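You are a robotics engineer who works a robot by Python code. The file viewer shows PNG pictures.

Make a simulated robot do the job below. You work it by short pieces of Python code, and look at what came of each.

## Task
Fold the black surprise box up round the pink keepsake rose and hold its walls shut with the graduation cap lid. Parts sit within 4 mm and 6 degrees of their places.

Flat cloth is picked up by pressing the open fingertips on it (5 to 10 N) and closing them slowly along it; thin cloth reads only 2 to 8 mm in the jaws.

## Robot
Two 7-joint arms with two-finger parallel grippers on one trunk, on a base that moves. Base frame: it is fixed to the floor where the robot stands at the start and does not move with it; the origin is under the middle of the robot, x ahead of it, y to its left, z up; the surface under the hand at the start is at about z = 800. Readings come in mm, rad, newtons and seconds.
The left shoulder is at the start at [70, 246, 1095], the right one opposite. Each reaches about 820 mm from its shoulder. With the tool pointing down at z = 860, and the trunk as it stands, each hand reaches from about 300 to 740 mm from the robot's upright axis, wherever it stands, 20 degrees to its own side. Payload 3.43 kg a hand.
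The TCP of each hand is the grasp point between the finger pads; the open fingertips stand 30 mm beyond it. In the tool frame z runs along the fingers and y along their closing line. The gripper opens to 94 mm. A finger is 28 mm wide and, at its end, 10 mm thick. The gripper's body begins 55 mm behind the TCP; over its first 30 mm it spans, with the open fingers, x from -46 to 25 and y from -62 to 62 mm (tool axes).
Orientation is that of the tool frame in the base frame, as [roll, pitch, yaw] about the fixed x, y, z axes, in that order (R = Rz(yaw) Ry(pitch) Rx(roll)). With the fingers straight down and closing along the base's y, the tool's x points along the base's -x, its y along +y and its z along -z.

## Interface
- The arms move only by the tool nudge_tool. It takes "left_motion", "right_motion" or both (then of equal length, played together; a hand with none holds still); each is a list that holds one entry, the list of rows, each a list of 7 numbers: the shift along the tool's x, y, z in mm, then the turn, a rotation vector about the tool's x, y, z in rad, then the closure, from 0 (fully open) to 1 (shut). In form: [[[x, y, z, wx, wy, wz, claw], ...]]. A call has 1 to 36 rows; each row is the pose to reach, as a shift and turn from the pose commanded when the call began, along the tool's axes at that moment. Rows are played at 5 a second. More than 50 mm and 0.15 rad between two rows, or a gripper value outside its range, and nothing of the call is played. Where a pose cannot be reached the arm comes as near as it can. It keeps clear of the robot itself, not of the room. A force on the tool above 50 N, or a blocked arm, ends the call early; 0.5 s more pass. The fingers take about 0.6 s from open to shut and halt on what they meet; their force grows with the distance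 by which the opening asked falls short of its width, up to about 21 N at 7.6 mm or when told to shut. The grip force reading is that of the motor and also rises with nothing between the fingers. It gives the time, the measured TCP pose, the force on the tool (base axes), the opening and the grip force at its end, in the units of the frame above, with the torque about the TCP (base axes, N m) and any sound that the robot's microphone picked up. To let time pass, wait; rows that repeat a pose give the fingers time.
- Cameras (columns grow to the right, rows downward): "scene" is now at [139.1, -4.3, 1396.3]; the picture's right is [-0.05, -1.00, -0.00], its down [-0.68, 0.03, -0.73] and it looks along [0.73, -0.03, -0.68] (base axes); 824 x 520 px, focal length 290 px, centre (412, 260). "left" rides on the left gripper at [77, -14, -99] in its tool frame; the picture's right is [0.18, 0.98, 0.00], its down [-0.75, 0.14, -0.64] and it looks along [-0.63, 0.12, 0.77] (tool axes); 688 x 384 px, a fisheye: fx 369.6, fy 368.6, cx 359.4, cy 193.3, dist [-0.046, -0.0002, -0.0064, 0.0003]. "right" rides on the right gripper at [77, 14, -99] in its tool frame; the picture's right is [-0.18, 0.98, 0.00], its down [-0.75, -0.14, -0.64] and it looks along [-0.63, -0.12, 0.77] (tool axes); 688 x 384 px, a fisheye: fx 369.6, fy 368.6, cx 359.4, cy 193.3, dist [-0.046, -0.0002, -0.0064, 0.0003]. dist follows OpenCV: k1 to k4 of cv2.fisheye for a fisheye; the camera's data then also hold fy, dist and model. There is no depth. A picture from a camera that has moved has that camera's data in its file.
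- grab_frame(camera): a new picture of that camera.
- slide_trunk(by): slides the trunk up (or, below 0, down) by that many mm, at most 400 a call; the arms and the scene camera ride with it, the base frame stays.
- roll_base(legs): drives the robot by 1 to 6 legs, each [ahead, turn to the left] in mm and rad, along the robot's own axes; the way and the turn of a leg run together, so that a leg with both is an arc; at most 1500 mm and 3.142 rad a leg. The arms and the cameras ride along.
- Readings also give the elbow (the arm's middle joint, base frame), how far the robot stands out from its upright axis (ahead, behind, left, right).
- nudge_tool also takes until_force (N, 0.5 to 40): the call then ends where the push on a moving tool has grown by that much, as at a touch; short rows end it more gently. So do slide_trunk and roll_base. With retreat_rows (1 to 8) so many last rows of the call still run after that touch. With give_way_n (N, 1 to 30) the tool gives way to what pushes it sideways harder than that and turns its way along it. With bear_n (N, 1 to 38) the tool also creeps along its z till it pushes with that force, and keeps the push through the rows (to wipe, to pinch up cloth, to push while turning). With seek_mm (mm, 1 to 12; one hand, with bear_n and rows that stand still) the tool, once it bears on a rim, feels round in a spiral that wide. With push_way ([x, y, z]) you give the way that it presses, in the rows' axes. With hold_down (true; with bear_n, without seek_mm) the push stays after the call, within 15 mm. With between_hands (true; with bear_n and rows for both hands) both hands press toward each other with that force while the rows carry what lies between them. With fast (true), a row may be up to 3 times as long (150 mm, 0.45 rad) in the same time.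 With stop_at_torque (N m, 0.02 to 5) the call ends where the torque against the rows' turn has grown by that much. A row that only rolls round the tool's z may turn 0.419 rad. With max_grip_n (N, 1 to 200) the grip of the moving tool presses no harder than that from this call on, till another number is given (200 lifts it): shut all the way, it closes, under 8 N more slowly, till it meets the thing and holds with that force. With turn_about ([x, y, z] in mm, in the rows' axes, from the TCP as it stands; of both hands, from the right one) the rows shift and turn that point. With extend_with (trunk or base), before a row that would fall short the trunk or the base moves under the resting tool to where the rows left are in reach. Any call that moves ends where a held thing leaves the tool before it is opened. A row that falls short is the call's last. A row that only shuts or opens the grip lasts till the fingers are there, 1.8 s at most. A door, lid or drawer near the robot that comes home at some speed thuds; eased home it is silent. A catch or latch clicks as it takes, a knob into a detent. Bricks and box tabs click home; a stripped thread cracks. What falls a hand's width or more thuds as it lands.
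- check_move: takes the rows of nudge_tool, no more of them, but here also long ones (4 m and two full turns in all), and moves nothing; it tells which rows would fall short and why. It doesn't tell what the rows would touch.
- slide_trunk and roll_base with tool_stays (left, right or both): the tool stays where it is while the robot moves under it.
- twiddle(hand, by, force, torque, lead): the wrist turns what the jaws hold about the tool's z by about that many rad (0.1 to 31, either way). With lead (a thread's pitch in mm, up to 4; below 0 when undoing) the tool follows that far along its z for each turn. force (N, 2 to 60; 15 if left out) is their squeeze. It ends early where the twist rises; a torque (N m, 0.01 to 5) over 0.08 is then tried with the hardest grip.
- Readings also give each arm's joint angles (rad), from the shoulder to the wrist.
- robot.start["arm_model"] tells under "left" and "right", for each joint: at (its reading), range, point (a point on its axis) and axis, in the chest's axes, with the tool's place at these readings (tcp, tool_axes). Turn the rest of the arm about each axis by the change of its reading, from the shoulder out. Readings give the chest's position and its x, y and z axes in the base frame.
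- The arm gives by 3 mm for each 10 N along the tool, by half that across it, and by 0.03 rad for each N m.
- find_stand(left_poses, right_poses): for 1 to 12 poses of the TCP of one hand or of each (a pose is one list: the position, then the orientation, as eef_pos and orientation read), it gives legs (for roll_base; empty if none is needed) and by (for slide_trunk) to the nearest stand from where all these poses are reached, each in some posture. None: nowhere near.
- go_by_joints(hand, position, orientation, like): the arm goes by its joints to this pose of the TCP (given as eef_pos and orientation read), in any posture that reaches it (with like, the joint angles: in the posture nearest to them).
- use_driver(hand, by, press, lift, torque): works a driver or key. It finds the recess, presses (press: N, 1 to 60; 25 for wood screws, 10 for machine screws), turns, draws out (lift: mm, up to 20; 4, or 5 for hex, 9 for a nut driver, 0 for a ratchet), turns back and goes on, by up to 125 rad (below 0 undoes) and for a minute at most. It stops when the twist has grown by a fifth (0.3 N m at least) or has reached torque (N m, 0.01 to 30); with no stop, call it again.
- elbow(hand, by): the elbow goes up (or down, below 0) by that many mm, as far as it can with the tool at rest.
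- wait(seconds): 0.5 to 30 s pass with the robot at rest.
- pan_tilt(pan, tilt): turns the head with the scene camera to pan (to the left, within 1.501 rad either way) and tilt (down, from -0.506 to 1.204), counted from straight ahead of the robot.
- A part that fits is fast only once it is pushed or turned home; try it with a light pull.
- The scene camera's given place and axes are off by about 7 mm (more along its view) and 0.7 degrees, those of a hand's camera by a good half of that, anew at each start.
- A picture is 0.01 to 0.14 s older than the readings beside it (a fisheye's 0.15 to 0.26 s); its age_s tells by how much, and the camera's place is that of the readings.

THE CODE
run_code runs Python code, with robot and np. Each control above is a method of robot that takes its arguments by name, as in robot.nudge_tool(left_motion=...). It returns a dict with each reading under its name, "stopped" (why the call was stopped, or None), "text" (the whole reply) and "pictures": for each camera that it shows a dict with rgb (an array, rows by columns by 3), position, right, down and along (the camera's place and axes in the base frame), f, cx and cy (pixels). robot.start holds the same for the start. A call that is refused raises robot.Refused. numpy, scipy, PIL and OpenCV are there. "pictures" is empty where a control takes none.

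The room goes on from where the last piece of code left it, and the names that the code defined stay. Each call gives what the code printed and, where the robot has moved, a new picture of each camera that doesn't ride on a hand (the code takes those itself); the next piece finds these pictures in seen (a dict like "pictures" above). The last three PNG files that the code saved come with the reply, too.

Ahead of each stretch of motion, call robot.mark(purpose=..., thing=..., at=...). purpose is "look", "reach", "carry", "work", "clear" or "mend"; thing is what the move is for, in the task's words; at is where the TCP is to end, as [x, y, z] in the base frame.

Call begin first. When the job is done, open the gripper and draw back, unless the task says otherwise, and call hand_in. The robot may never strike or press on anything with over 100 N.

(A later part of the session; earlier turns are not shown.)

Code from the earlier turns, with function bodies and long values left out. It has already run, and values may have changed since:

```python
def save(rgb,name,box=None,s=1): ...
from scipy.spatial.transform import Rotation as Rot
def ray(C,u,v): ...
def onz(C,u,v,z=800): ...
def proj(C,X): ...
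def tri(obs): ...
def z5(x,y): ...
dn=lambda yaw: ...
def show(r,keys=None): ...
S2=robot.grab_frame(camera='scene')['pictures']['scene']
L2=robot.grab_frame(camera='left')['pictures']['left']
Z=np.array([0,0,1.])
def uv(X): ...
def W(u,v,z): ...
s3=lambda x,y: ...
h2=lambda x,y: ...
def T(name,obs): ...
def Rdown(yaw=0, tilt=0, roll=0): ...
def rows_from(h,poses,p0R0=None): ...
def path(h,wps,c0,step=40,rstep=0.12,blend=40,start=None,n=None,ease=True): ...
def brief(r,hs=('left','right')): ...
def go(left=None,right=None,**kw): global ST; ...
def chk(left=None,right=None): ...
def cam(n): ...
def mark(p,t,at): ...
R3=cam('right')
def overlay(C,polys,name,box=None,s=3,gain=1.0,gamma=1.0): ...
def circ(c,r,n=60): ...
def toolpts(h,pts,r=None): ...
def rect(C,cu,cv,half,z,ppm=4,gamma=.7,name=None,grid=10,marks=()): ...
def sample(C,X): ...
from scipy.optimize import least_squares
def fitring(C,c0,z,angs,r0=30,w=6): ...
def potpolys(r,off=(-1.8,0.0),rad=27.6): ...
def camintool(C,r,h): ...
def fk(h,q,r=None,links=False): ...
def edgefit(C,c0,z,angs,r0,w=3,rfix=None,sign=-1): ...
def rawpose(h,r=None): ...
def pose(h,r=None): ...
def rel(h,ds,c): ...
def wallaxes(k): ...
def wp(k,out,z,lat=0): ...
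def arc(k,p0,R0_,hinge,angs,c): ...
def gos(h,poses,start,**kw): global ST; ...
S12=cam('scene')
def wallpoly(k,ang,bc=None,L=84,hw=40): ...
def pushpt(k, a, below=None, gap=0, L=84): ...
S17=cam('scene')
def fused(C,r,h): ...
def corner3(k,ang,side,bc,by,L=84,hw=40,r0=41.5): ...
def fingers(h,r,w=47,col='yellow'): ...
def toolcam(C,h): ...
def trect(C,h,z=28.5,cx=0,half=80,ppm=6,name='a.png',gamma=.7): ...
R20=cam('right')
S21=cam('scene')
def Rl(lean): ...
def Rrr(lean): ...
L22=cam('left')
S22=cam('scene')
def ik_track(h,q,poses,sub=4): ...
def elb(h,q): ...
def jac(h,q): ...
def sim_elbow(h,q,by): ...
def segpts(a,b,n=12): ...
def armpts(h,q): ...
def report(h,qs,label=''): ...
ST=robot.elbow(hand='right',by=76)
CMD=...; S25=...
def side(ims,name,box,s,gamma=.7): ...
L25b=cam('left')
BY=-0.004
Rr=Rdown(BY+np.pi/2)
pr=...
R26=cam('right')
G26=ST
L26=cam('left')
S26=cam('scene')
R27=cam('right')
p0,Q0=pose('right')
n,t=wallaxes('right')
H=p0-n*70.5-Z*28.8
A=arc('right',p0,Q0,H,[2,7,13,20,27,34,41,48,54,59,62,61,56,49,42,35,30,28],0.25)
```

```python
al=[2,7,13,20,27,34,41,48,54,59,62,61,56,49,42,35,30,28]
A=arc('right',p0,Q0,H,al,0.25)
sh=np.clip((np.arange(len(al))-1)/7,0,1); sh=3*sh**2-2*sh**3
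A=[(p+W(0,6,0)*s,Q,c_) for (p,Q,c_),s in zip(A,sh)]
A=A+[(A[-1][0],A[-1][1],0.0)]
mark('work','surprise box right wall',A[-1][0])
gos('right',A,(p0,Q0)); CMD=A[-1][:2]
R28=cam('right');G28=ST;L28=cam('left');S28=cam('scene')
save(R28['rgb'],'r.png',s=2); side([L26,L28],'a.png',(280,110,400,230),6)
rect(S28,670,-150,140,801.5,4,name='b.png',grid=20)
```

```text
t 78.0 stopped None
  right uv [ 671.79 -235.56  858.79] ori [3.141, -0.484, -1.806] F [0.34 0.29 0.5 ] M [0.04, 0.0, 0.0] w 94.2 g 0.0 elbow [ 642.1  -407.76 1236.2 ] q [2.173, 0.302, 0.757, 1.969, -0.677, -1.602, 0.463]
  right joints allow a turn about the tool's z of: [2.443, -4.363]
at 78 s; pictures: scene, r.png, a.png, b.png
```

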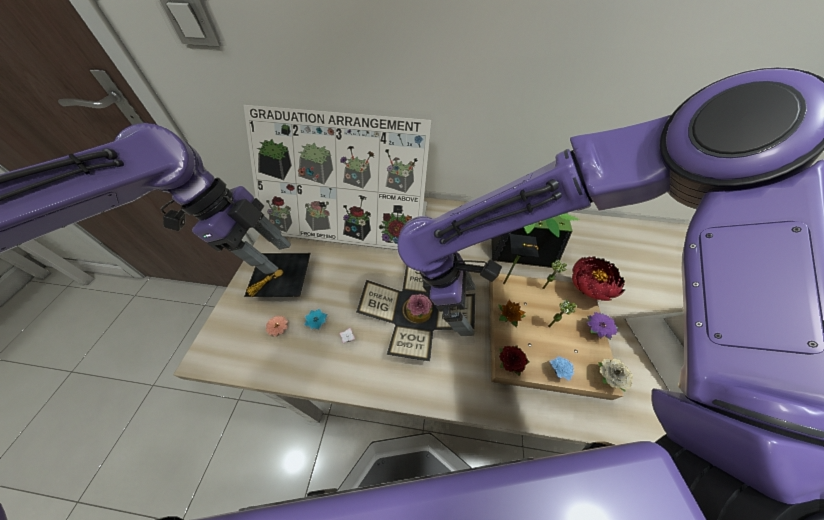

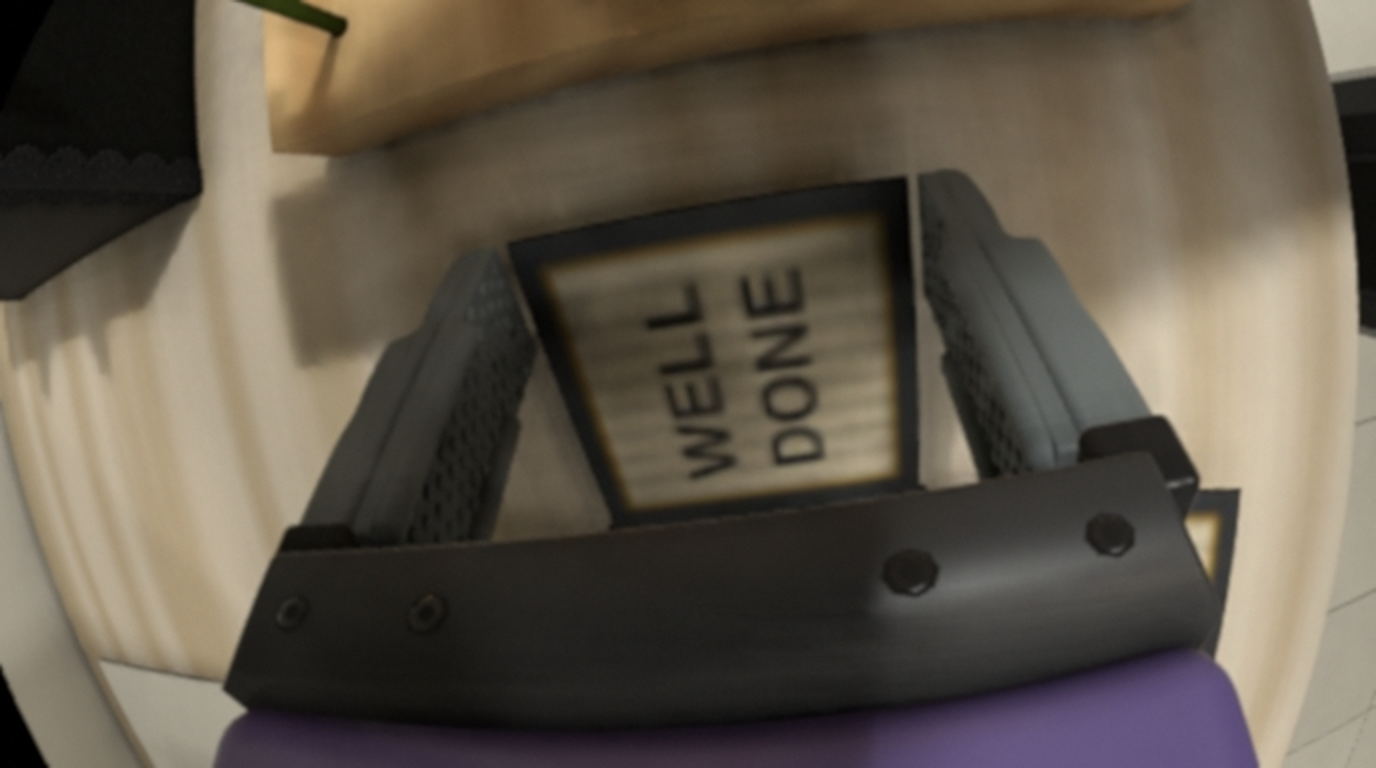

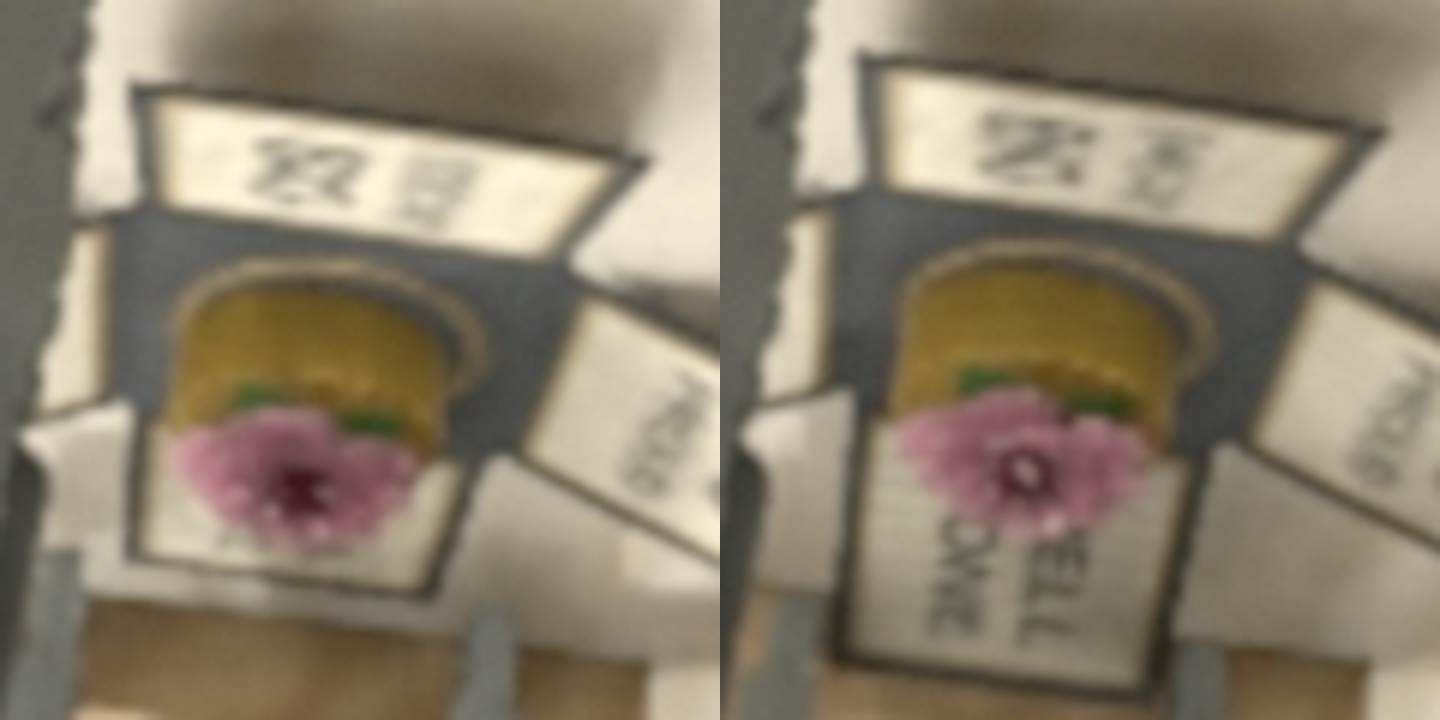

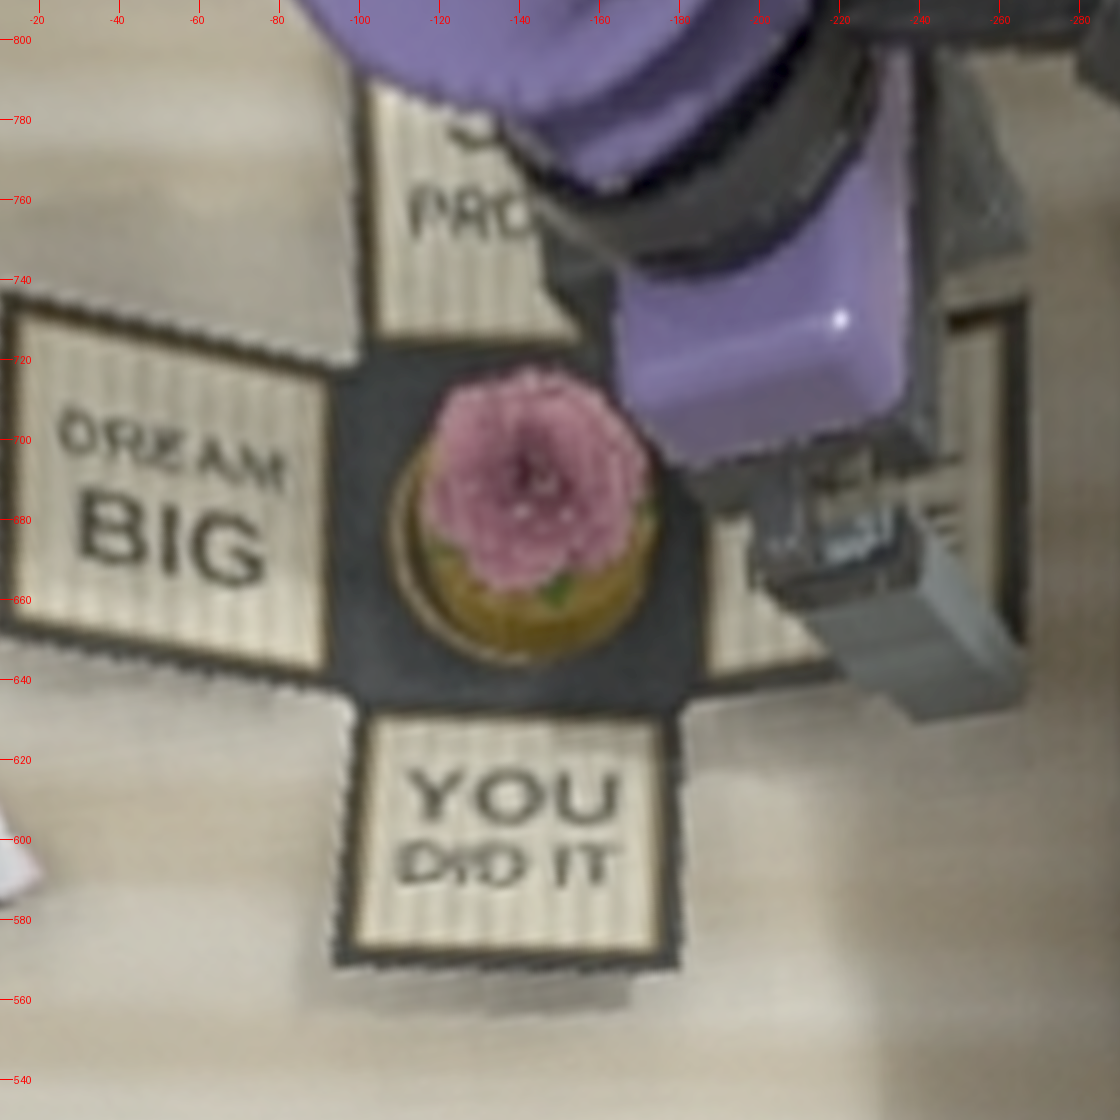

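```python
R28=cam('right')
KS=['far','left','near','right']; KA={'far':0,'left':np.pi/2,'near':np.pi,'right':-np.pi/2}
def wpt(k,ang,s,l,bc,by,r0=41.7,z0=801.5):
    a=by+KA[k]; n=W(np.cos(a),np.sin(a),0); t=np.cross(Z,n)
    d=n*np.cos(np.radians(ang))+Z*np.sin(np.radians(ang))
    return W(*bc,z0)+n*r0+np.outer(np.atleast_1d(l),t)+np.outer(np.atleast_1d(s),d)
def wline(k,ang,bc,by,L=83.3,hw=40.4,s0=0):
    s=np.r_[np.linspace(s0,L,8),np.full(8,L),np.linspace(L,s0,8),np.full(8,s0)]; l=np.r_[np.full(8,hw),np.linspace(hw,-hw,8),np.full(8,-hw),np.linspace(-hw,hw,8)]
    return wpt(k,ang,s,l,bc,by)
F=fused(R28,G28,'right')
def fitwall(C,k,pix,x0,fixby=None):
    # pix: list of (s,l,px,py)
    def f(x): return np.concatenate([proj(C,wpt(k,x[3],s,l,x[:2],x[2]))[0]-[px,py] for s,l,px,py in pix])
    o=least_squares(f,x0); return o.x,np.abs(o.fun).max()
save(R28['rgb'],'r.png',(220,60,500,290),s=5)
save(L28['rgb'],'l.png',(280,110,400,235),s=9)
```

```text
at 78 s; pictures: r.png, l.png
```

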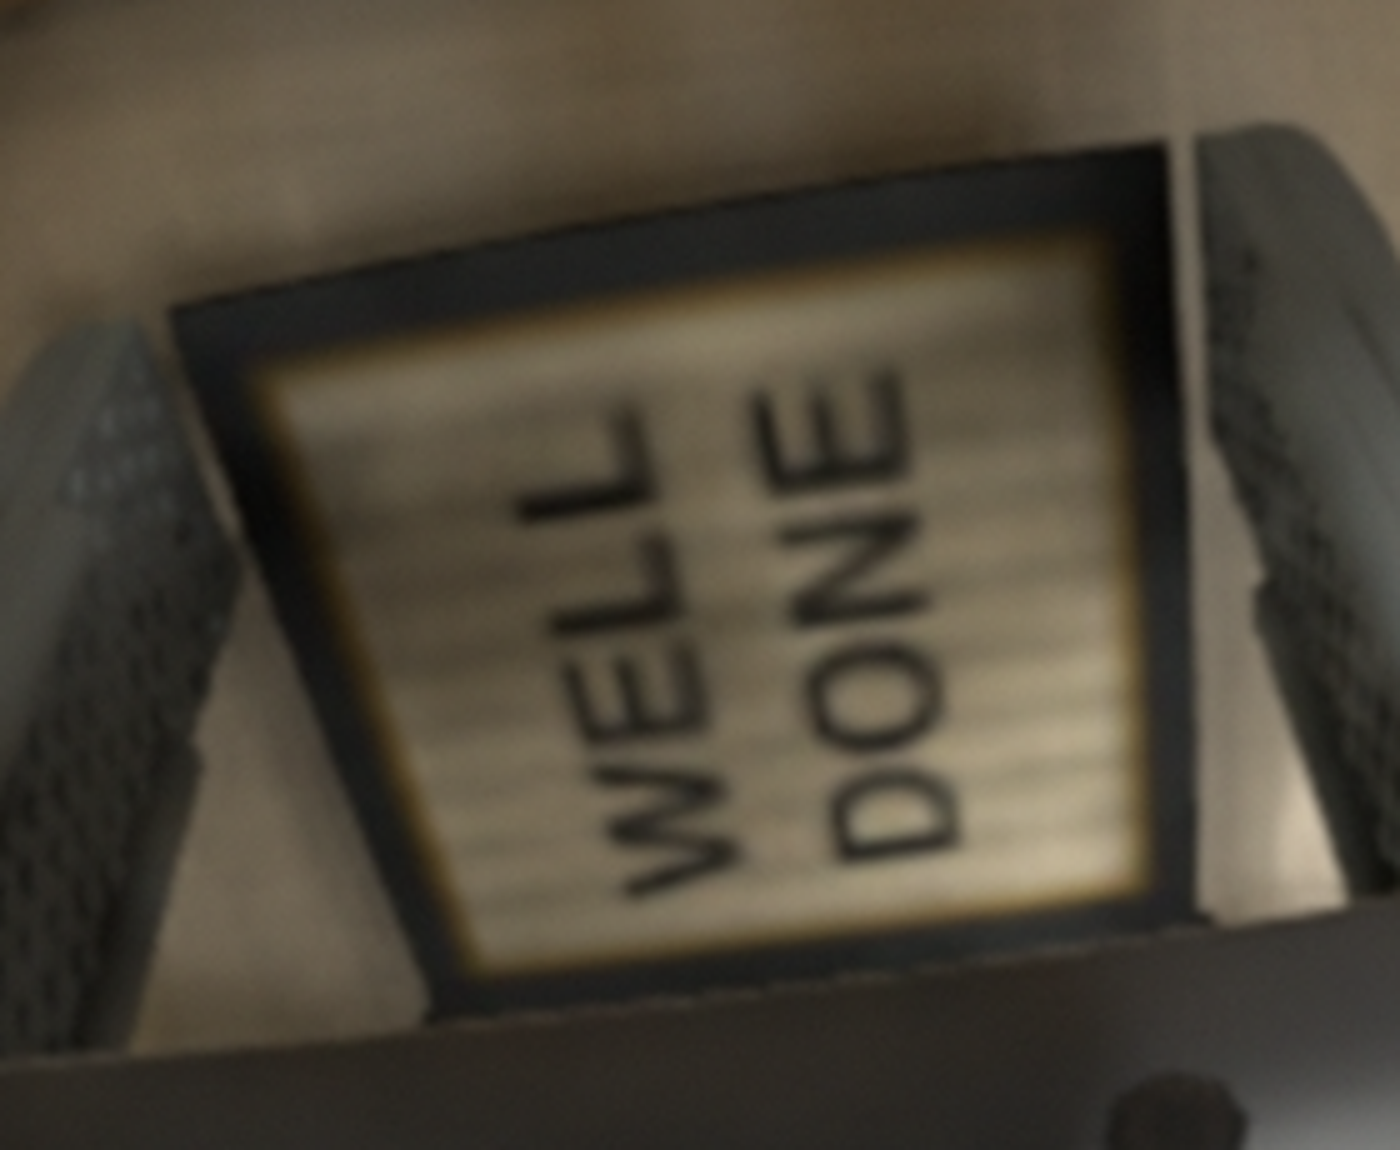

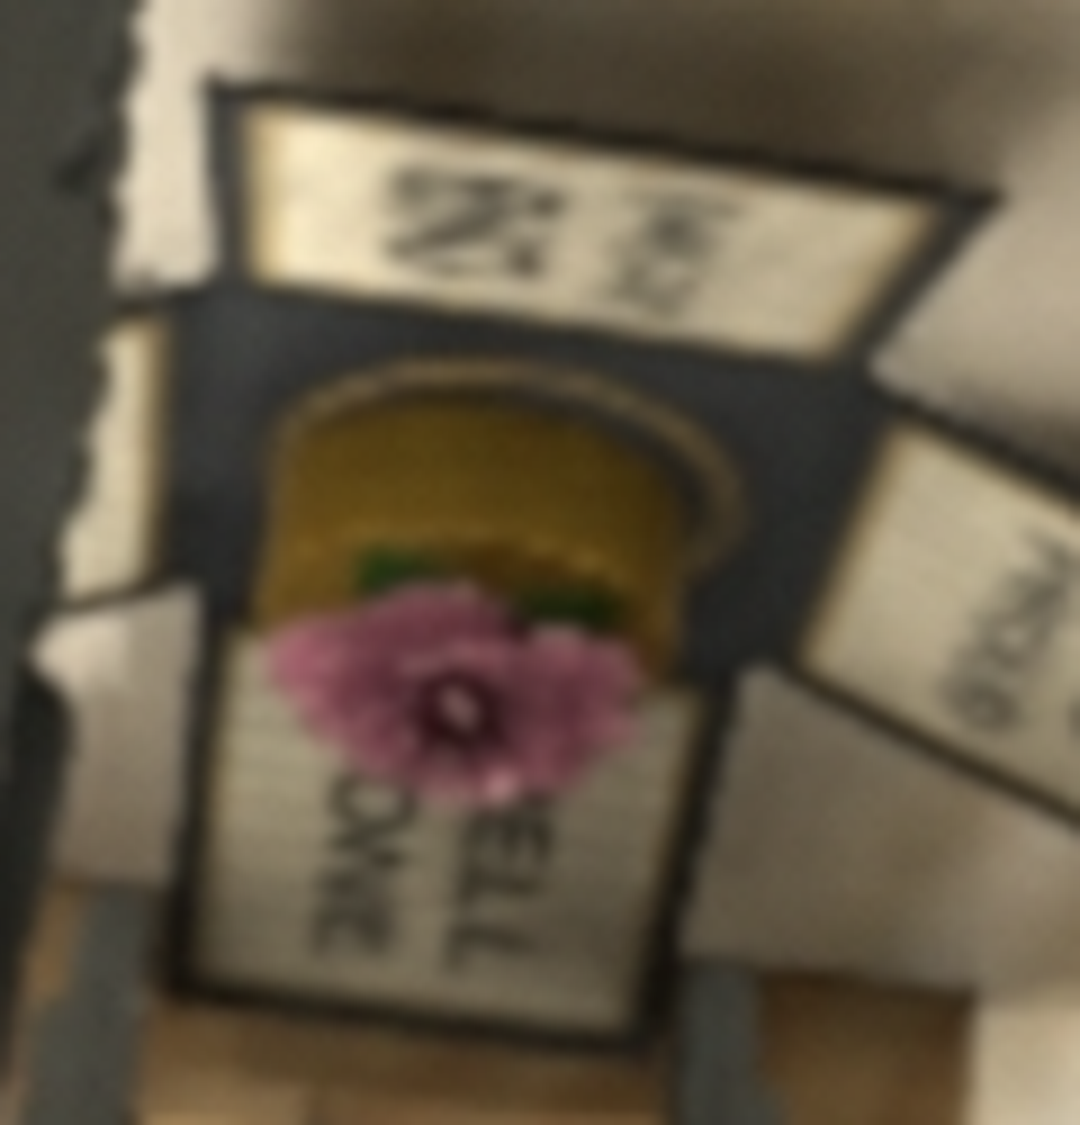

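```python
FL=fused(L28,G28,'left')
l9=lambda x,y:(280+x/9-.5,110+y/9-.5)
# left wall t = Z x n = -U for left ; right wall t=+U
obs=[('left',83.3,40.4,l9(205,75)),('left',83.3,-40.4,l9(1003,195)),('right',83.3,-40.4,l9(160,1000)),('right',83.3,40.4,l9(665,1055)),
     ('left',0,41,l9(210,287)),('left',0,-41,l9(868,368)),('right',0,-41,l9(198,583)),('right',0,41,l9(752,660))]
def f(x): return np.concatenate([proj(FL,wpt(k,x[3] if k=='left' else x[4],s,l,x[:2],x[2]))[0]-np.array(p) for k,s,l,p in obs])
o=least_squares(f,[671,-143,0,20,27]); print(o.x,np.abs(o.fun).max()); bc=o.x[:2]; print(o.x[2]*1000)
print('ring',fitring(FL,bc,802,np.radians(np.linspace(-10,150,40)),w=2.2))
pol=[(wline('left',o.x[3],bc,o.x[2]),'red'),(wline('right',o.x[4],bc,o.x[2]),'red'),(wline('far',22,bc,o.x[2]),'red'),(circ(W(*bc,802),30.2),'yellow')]
pc=bc+[-2,-4]
overlay(FL,pol+[(circ(W(*pc,802),27.6),'cyan'),(circ(W(*pc,822),27.6),'blue')],'a.png',(280,110,400,235),9,gamma=.7)
r5=lambda x,y:(220+x/5-.5,60+y/5-.5)
print(fitwall(F,'right',[(83.3,40.4,*r5(167,310)),(83.3,-40.4,*r5(1170,138)),(0,40.4,*r5(433,1003)),(0,-40.4,*r5(1197,905))],[671,-143,0,27]))
```

```text
[ 672.48 -141.72    0.     18.74   25.31] 1.1583306830475522
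2.268231475526973
ring (array([ 672.48, -141.54,   29.7 ]), np.float64(0.089369242104373))
(array([ 672.96, -144.86,   -0.01,   25.41]), np.float64(1.5560990549814733))
at 78 s; pictures: a.png
```

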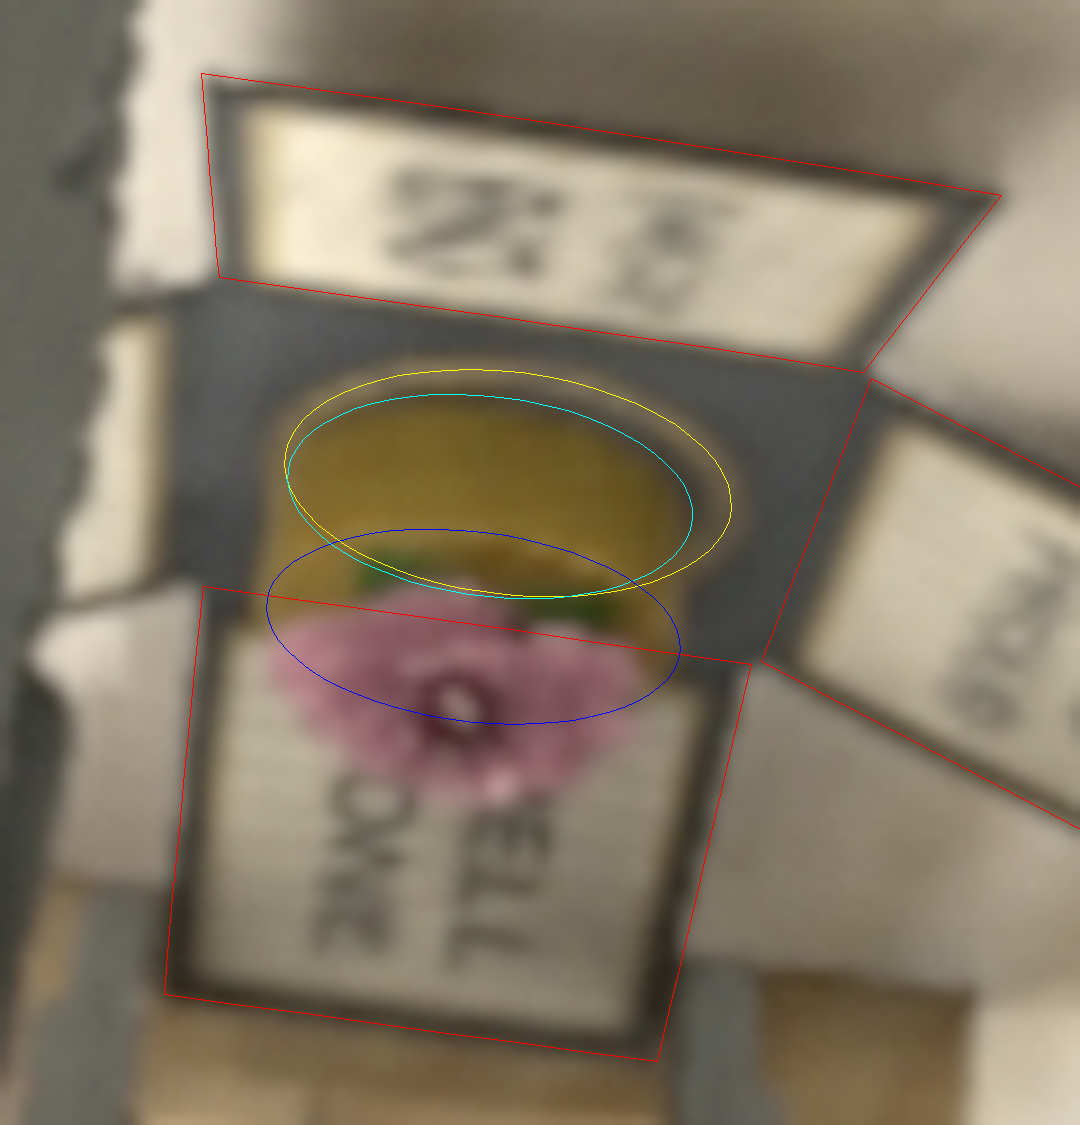

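```python
BC=np.array([672.3,-144.3]); BY=-0.002; Rr=Rdown(BY+np.pi/2)
pot=BC+[-2.7,-5.5]
pr=path('right',[(W(671,-200,884),Rdown(BY+np.pi/2,-0.2),0.05),(W(*pot,876),Rr,0.22),(W(*pot,837),Rr,0.25)],0,start=CMD,step=24,blend=25)
mark('mend','pink keepsake rose',W(*pot,836))
gos('right',pr,CMD); CMD=pr[-1][:2]
R29=cam('right');G29=ST
trect(R29,'right',z=34.5,cx=15,half=60,ppm=8,name='a.png')
```

```text
t 80.3 stopped None
  right uv [ 669.69 -147.38  835.35] ori [3.14, 0.0, -1.804] F [0.17 0.14 0.1 ] M [-0.01, -0.01, -0.01] w 70.7 g 0.0 elbow [ 656.28 -433.28 1197.3 ] q [2.026, 0.424, 0.906, 1.972, -0.993, -1.183, 0.377]
  right joints allow a turn about the tool's z of: [3.665, -3.665]
at 80 s; pictures: scene, a.png
```

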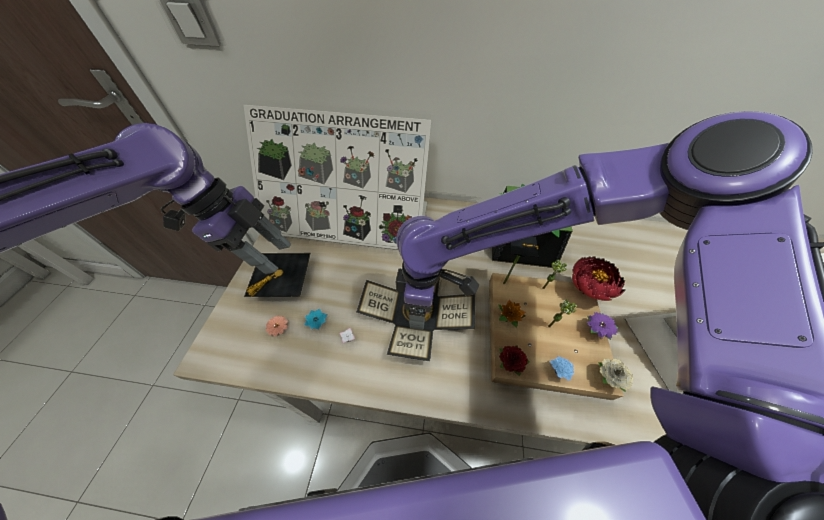

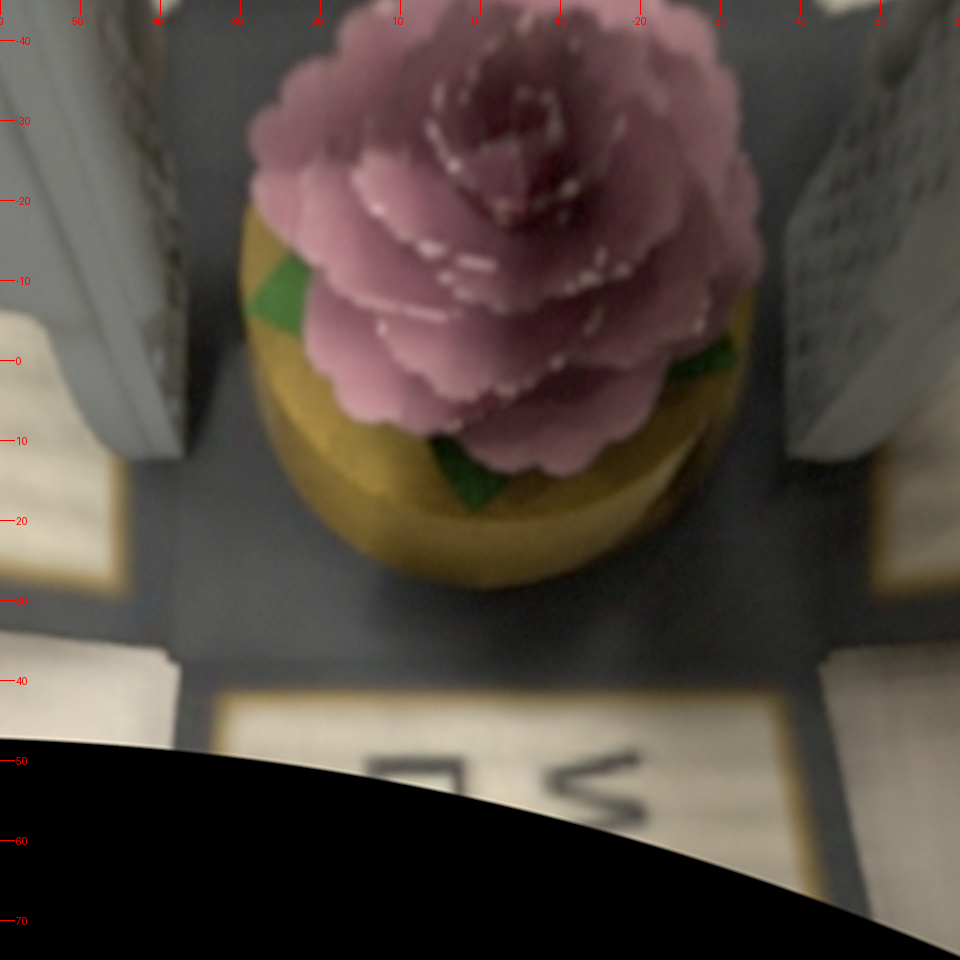

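```python
go(right=rel('right',[(0.8,0,0)]*4,[0.33,0.42,0.55,0.55]),max_grip_n=12)
go(right=rel('right',[(0,0,2.5),(0.9,2.3,3),(1.8,4.6,2.5),(1.8,4.6,1.5)],0.55))
go(right=rel('right',[(0,0,-z) for z in (1,2,3,4,5,6)],0.55),until_force=2)
R30=cam('right');G30=ST
trect(R30,'right',z=34,cx=15,half=60,ppm=8,name='a.png')
```

```text
t 81.9 stopped None
  right uv [ 671.17 -147.57  835.74] ori [3.138, 0.0, -1.804] F [-1.12 -0.47 -0.8 ] M [0.01, -0.01, 0.0] w 54.4 g 12.4 elbow [ 656.28 -433.28 1197.3 ] q [2.028, 0.424, 0.904, 1.969, -0.991, -1.183, 0.372]
  right joints allow a turn about the tool's z of: [3.665, -3.665]
t 82.8 stopped None
  right uv [ 673.33 -143.77  837.36] ori [3.138, -0.002, -1.804] F [ 0.05  0.22 -0.2 ] M [0.01, -0.01, 0.02] w 54.4 g 12.4 elbow [ 656.   -434.27 1198.1 ] q [2.028, 0.414, 0.909, 1.953, -0.977, -1.189, 0.367]
  right joints allow a turn about the tool's z of: [3.491, -3.665]
t 84.3 stopped stopped in row 5 (right hand): the force on the tool changed by as much as was asked; the commanded pose now lies on the row's line, as far along as the tool got
  right uv [ 673.17 -143.95  834.68] ori [3.138, 0.0, -1.804] F [-0.02  0.1   0.5 ] M [-0.01, 0.0, -0.01] w 54.4 g 12.4 elbow [ 658.34 -432.89 1198.6 ] q [2.026, 0.41, 0.904, 1.955, -0.984, -1.18, 0.367]
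  right joints allow a turn about the tool's z of: [3.491, -3.665] | stopped in row 5 (right hand): the force on the tool changed by as much as was asked; the commanded pose now lies on the row's line, as far along as the tool got
at 84 s; pictures: scene, a.png
```

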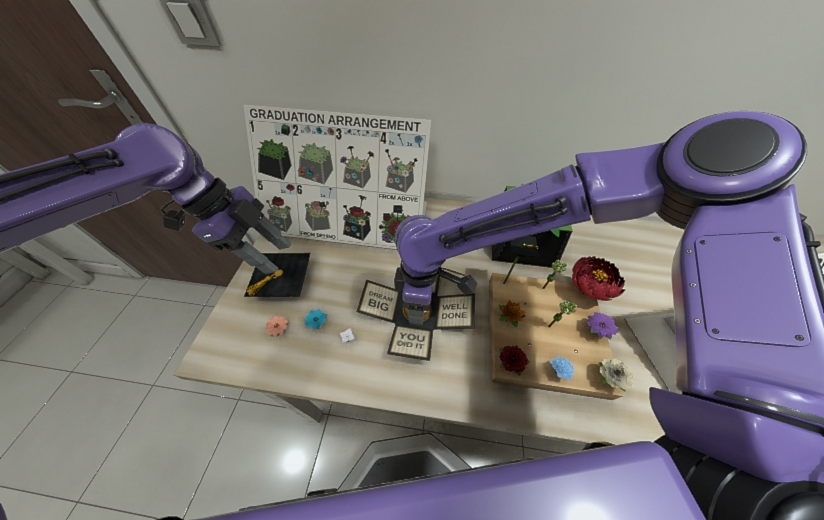

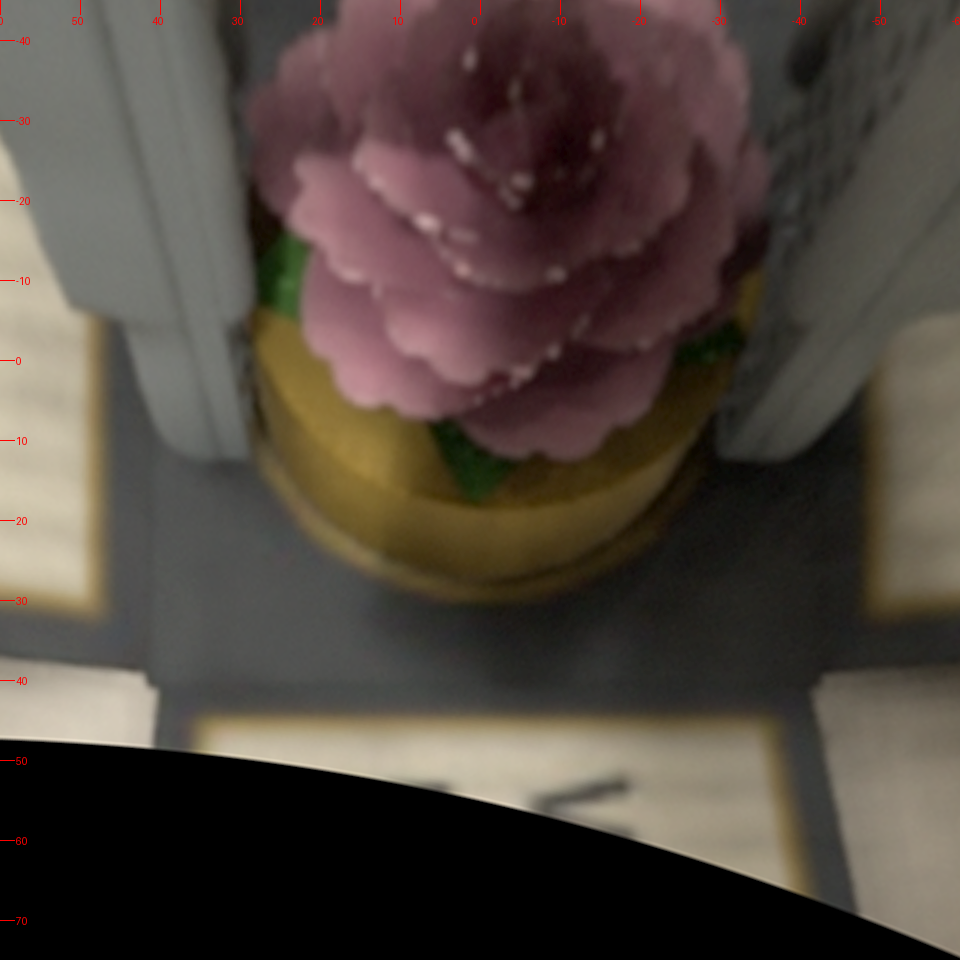

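```python
for z in (964,968): print(z,[uv(onz(L2,*h2(*p),z)).round() for p in [(127,148),(207,147),(221,259),(143,256)]])
print([uv(onz(S2,*s3(*p),966)).round() for p in [(672,336),(745,331),(761,381),(683,388)]])
T('bud mid',[(S2,*s3(862,498)),(S17,568,306.5),(R3,*h2(1333,88))])
T('bud far',[(S2,*s3(824,396)),(S17,559,266),(R3,*h2(1286,222)),(L2,*h2(112,153))])
T('orange',[(S2,*s3(729,547)),(S17,513.5,311),(R20,*h2(95,612))])
side([S28,S26],'a.png',(400,200,560,350),5)
```

```text
964 [array([ 724., -353.,  964.]), array([ 724., -306.,  964.]), array([ 773., -308.,  964.]), array([ 775., -356.,  964.])]
968 [array([ 722., -349.,  968.]), array([ 722., -303.,  968.]), array([ 770., -305.,  968.]), array([ 773., -352.,  968.])]
[array([ 782., -305.,  966.]), array([ 780., -355.,  966.]), array([ 732., -355.,  966.]), array([ 733., -303.,  966.])]
bud mid [ 542.68 -551.7   923.38] uv [ 655.4  -411.49  923.38] [3.4 1.7 4.7]
bud far [ 631.   -571.87  922.26] uv [ 746.   -410.72  922.26] [3.6 1.5 4.5 1.1]
orange [ 567.06 -471.29  877.97] uv [ 660.55 -327.62  877.97] [2.4 2.4 1.8]
at 84 s; pictures: a.png
```

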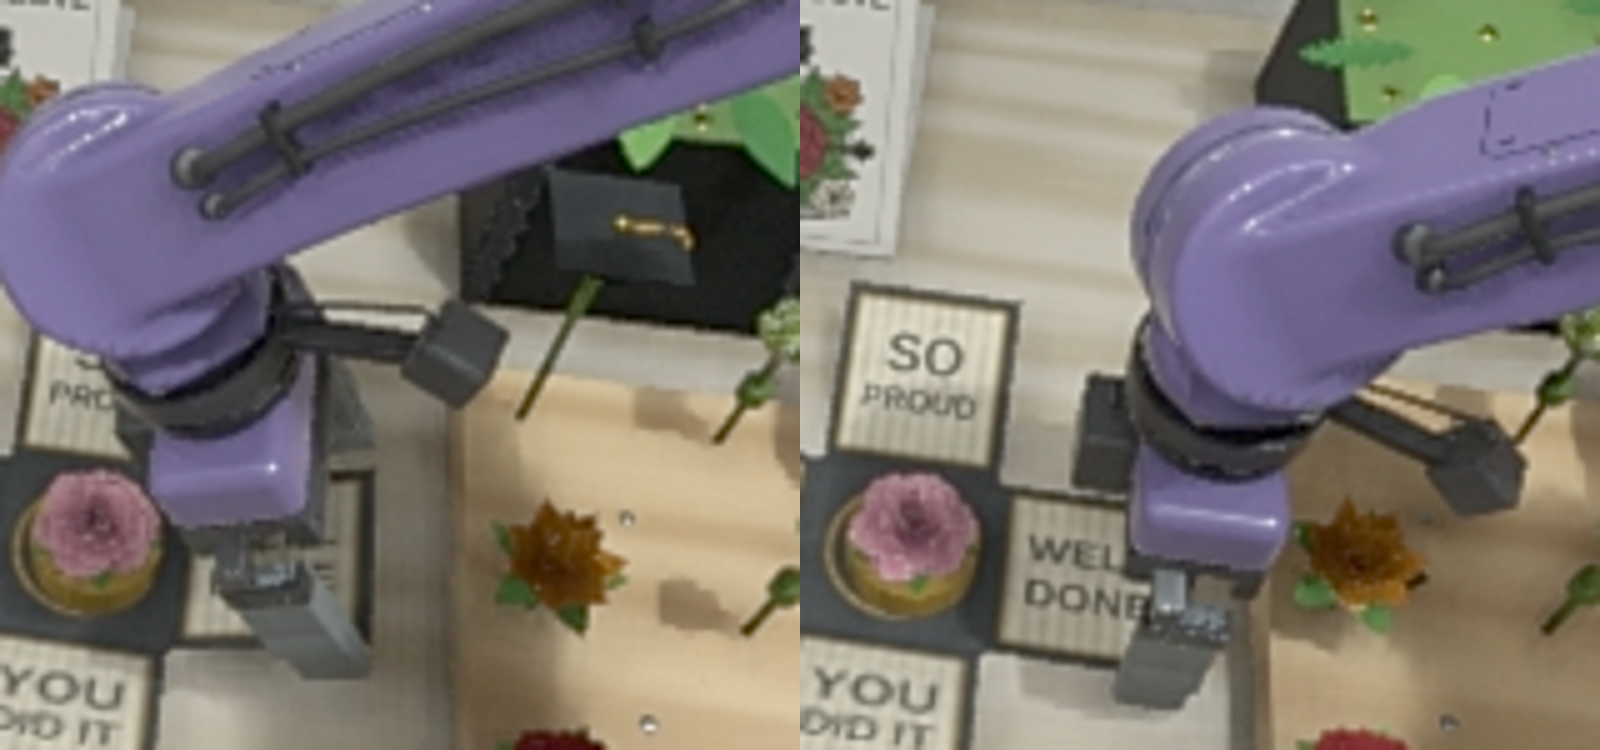

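```python
LW=83.3; R0h=41.7
def pushpose(k,bc,by,ang,lean,b,gap=0,lat=0,camout=True):
    # finger sides bear on the wall's outside; tool leans outward by lean; lat: world shift vector
    a=by+KA[k]; n=W(np.cos(a),np.sin(a),0)
    th_=np.radians(ang); lm=np.radians(lean)
    d=n*np.cos(th_)+Z*np.sin(th_); up=n*np.sin(lm)+Z*np.cos(lm); out=n*np.cos(lm)-Z*np.sin(lm)
    hg=W(*bc,800.8)+n*R0h; nrm=n*np.sin(th_)-Z*np.cos(th_)
    if ang<90-lean: C=hg+d*LW+nrm*0.7-up*b      # tip's inner corner
    else: C=hg+d*(LW-b)+nrm*0.7
    p=C+out*14+up*30+n*gap+lat
    xt=out if camout else -out; zt=-up
    return p,Rot.from_matrix(np.stack([xt,np.cross(zt,xt),zt],1))
BR=np.array([673.7,-143.2]); BL=np.array([672.5,-141.7]); BY=-0.002; LAT=W(-8,0,0); CP=0.62
sR=pushpose('right',BR,BY,25.4,5,16,gap=3,lat=LAT); sL=pushpose('left',BL,BY,18.7,20,14,gap=3,lat=LAT)
print(uv(sR[0]),uv(sL[0]),uv(sL[0]+sL[1].apply([14,0,30])))
mark('clear','pink keepsake rose',W(673,-144,880))
go(right=rel('right',[(0,0,0),(0,0,0.5)],[0.33,0.25]),max_grip_n=200)
p_,Q_=pose('right')
pr=path('right',[(W(673.3,-146,885),Q_,0.25),(W(668,-225,888),sR[1],0.55),(W(666,-280,884),sR[1],CP),(sR[0],sR[1],CP)],0.25,step=24,blend=22); N=len(pr)
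pl=path('left',[(sL[0]+W(0,28,28),sL[1],CP),(sL[0],sL[1],CP)],0.5,step=24,blend=30,n=N)
for (p,Q,c_),(q,Q2,_) in zip(pr,pl): print(uv(p+Q.apply([0,0,30])).round(),round(c_,2),uv(q+Q2.apply([0,0,30])).round())
report('right',ik_track('right',ST['right_joint angles'],pr)); report('left',ik_track('left',ST['left_joint angles'],pl)); chk(left=pl,right=pr)
```

```text
[ 665.43 -278.61  848.62] [664.78   0.75 837.09] [664.79   3.65 804.11]
t 85.3 stopped None
  right uv [ 671.67 -143.64  833.66] ori [3.138, -0.002, -1.804] F [0.76 0.28 0.  ] M [0.0, 0.01, 0.01] w 70.6 g 0.1 elbow [ 658.34 -432.89 1198.6 ] q [2.025, 0.41, 0.902, 1.957, -0.986, -1.178, 0.368]
  right joints allow a turn about the tool's z of: [3.491, -3.665]
[ 672. -144.  812.] 0.25 [666. 118. 933.]
[ 672. -145.  830.] 0.25 [666. 108. 923.]
[ 673. -147.  850.] 0.25 [666.  95. 910.]
[ 672. -163.  856.] 0.32 [666.  82. 897.]
[ 671. -184.  857.] 0.4 [666.  69. 885.]
[ 669. -205.  857.] 0.48 [665.  55. 872.]
[ 668. -226.  858.] 0.55 [665.  42. 860.]
[ 667. -248.  856.] 0.58 [665.  29. 847.]
[ 666. -269.  854.] 0.61 [665.  16. 835.]
[ 666. -277.  840.] 0.62 [665.   3. 822.]
[ 666. -276.  825.] 0.62 [665.  -6. 813.]
[ 665. -276.  819.] 0.62 [665. -10. 809.]
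 {'scard': 120, 'pick': 65, 'gcard': 203, 'planter': 181, 'orange': 59} margin 0.19 j 4 end elbow [ 598. -593. 1177.] q [ 2.21  1.    0.72  2.32 -1.17 -1.23  0.21] maxstep 0.1
 {'scard': 648, 'pick': 349, 'gcard': 246, 'planter': 385, 'orange': 337} margin 0.66 j 4 end elbow [ 439.  264. 1165.] q [ 1.93  0.59  0.94  1.84 -0.79 -1.   -0.67] maxstep 0.05
every row is in reach
at 85 s; pictures: scene
```

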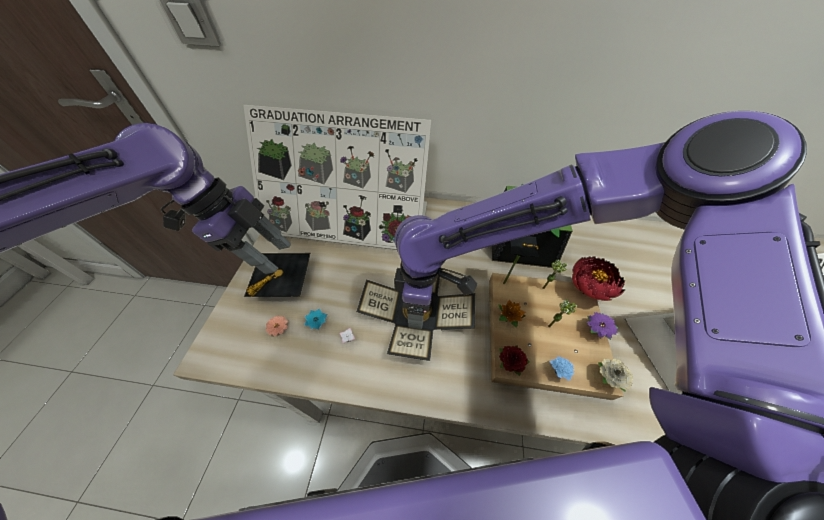

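```python
mark('reach','surprise box left and right walls',sR[0])
go(left=pl,right=pr); CL=pl[-1][:2]; CR=pr[-1][:2]
R31=cam('right');L31=cam('left');S31=cam('scene');G31=ST
def leanR(a): return np.interp(a,[25,45,70,115],[5,8,12,18])
def leanL(a): return np.interp(a,[18,30,70,115],[20,26,32,40])
def sweep(al,gap=-1.0,bl=None,br=None):
    Lp=[];Rp=[]
    for a in al:
        aL=np.interp(a,[25.4,60,130],[18.7,60,130])
        g=gap if a<60 else np.interp(a,[60,80],[gap,0])
        Lp.append((*pushpose('left',BL if bl is None else bl,BY,aL,leanL(aL),np.interp(aL,[18,40],[14,16]),g,LAT),CP)); Rp.append((*pushpose('right',BR if br is None else br,BY,a,leanR(a),16,g,LAT),CP))
    return Lp,Rp
Lp,Rp=sweep(np.arange(25.4,116,8))
report('right',ik_track('right',ST['right_joint angles'],Rp)); report('left',ik_track('left',ST['left_joint angles'],Lp)); chk(left=Lp,right=Rp)
overlay(fused(R31,G31,'right'),[(wline('right',25.4,BR,BY),'red')],'a.png',(150,30,560,300),3,gamma=.7)
overlay(fused(L31,G31,'left'),[(wline('left',18.7,BL,BY),'red')],'b.png',(150,30,560,300),3,gamma=.7)
save(S31['rgb'],'s.png',(300,200,560,370),5)
```

```text
t 88.2 stopped None
  left uv [665.57   0.23 838.99] ori [-3.14, 0.353, 1.334] F [-0.21  0.46 -0.1 ] M [0.01, 0.03, -0.01] w 36.7 g 0.0 elbow [ 435.25  266.4  1169.6 ] q [1.937, 0.586, 0.929, 1.836, -0.771, -1.0, -0.684]
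  right uv [ 665.28 -280.03  850.42] ori [3.141, 0.092, -1.803] F [ 1.05  0.35 -0.2 ] M [-0.02, -0.01, 0.04] w 36.3 g 0.1 elbow [ 600.38 -592.28 1182.8 ] q [2.232, 0.997, 0.695, 2.318, -1.161, -1.218, 0.202]
  left joints allow a turn about the tool's z of: [2.618, -4.887] | right joints allow a turn about the tool's z of: [4.712, -3.316]
 {'scard': 125, 'pick': 66, 'gcard': 243, 'planter': 182, 'orange': 60} margin 0.2 j 4 end elbow [ 624. -547. 1195.] q [ 2.15  0.82  0.9   2.23 -1.11 -1.    0.22] maxstep 0.03
 {'scard': 573, 'pick': 276, 'gcard': 232, 'planter': 324, 'orange': 271} margin 0.66 j 4 end elbow [ 452.  258. 1138.] q [ 1.8   0.57  1.12  1.84 -0.62 -0.85 -0.8 ] maxstep 0.06
every row is in reach
at 88 s; pictures: scene, a.png, b.png, s.png
```

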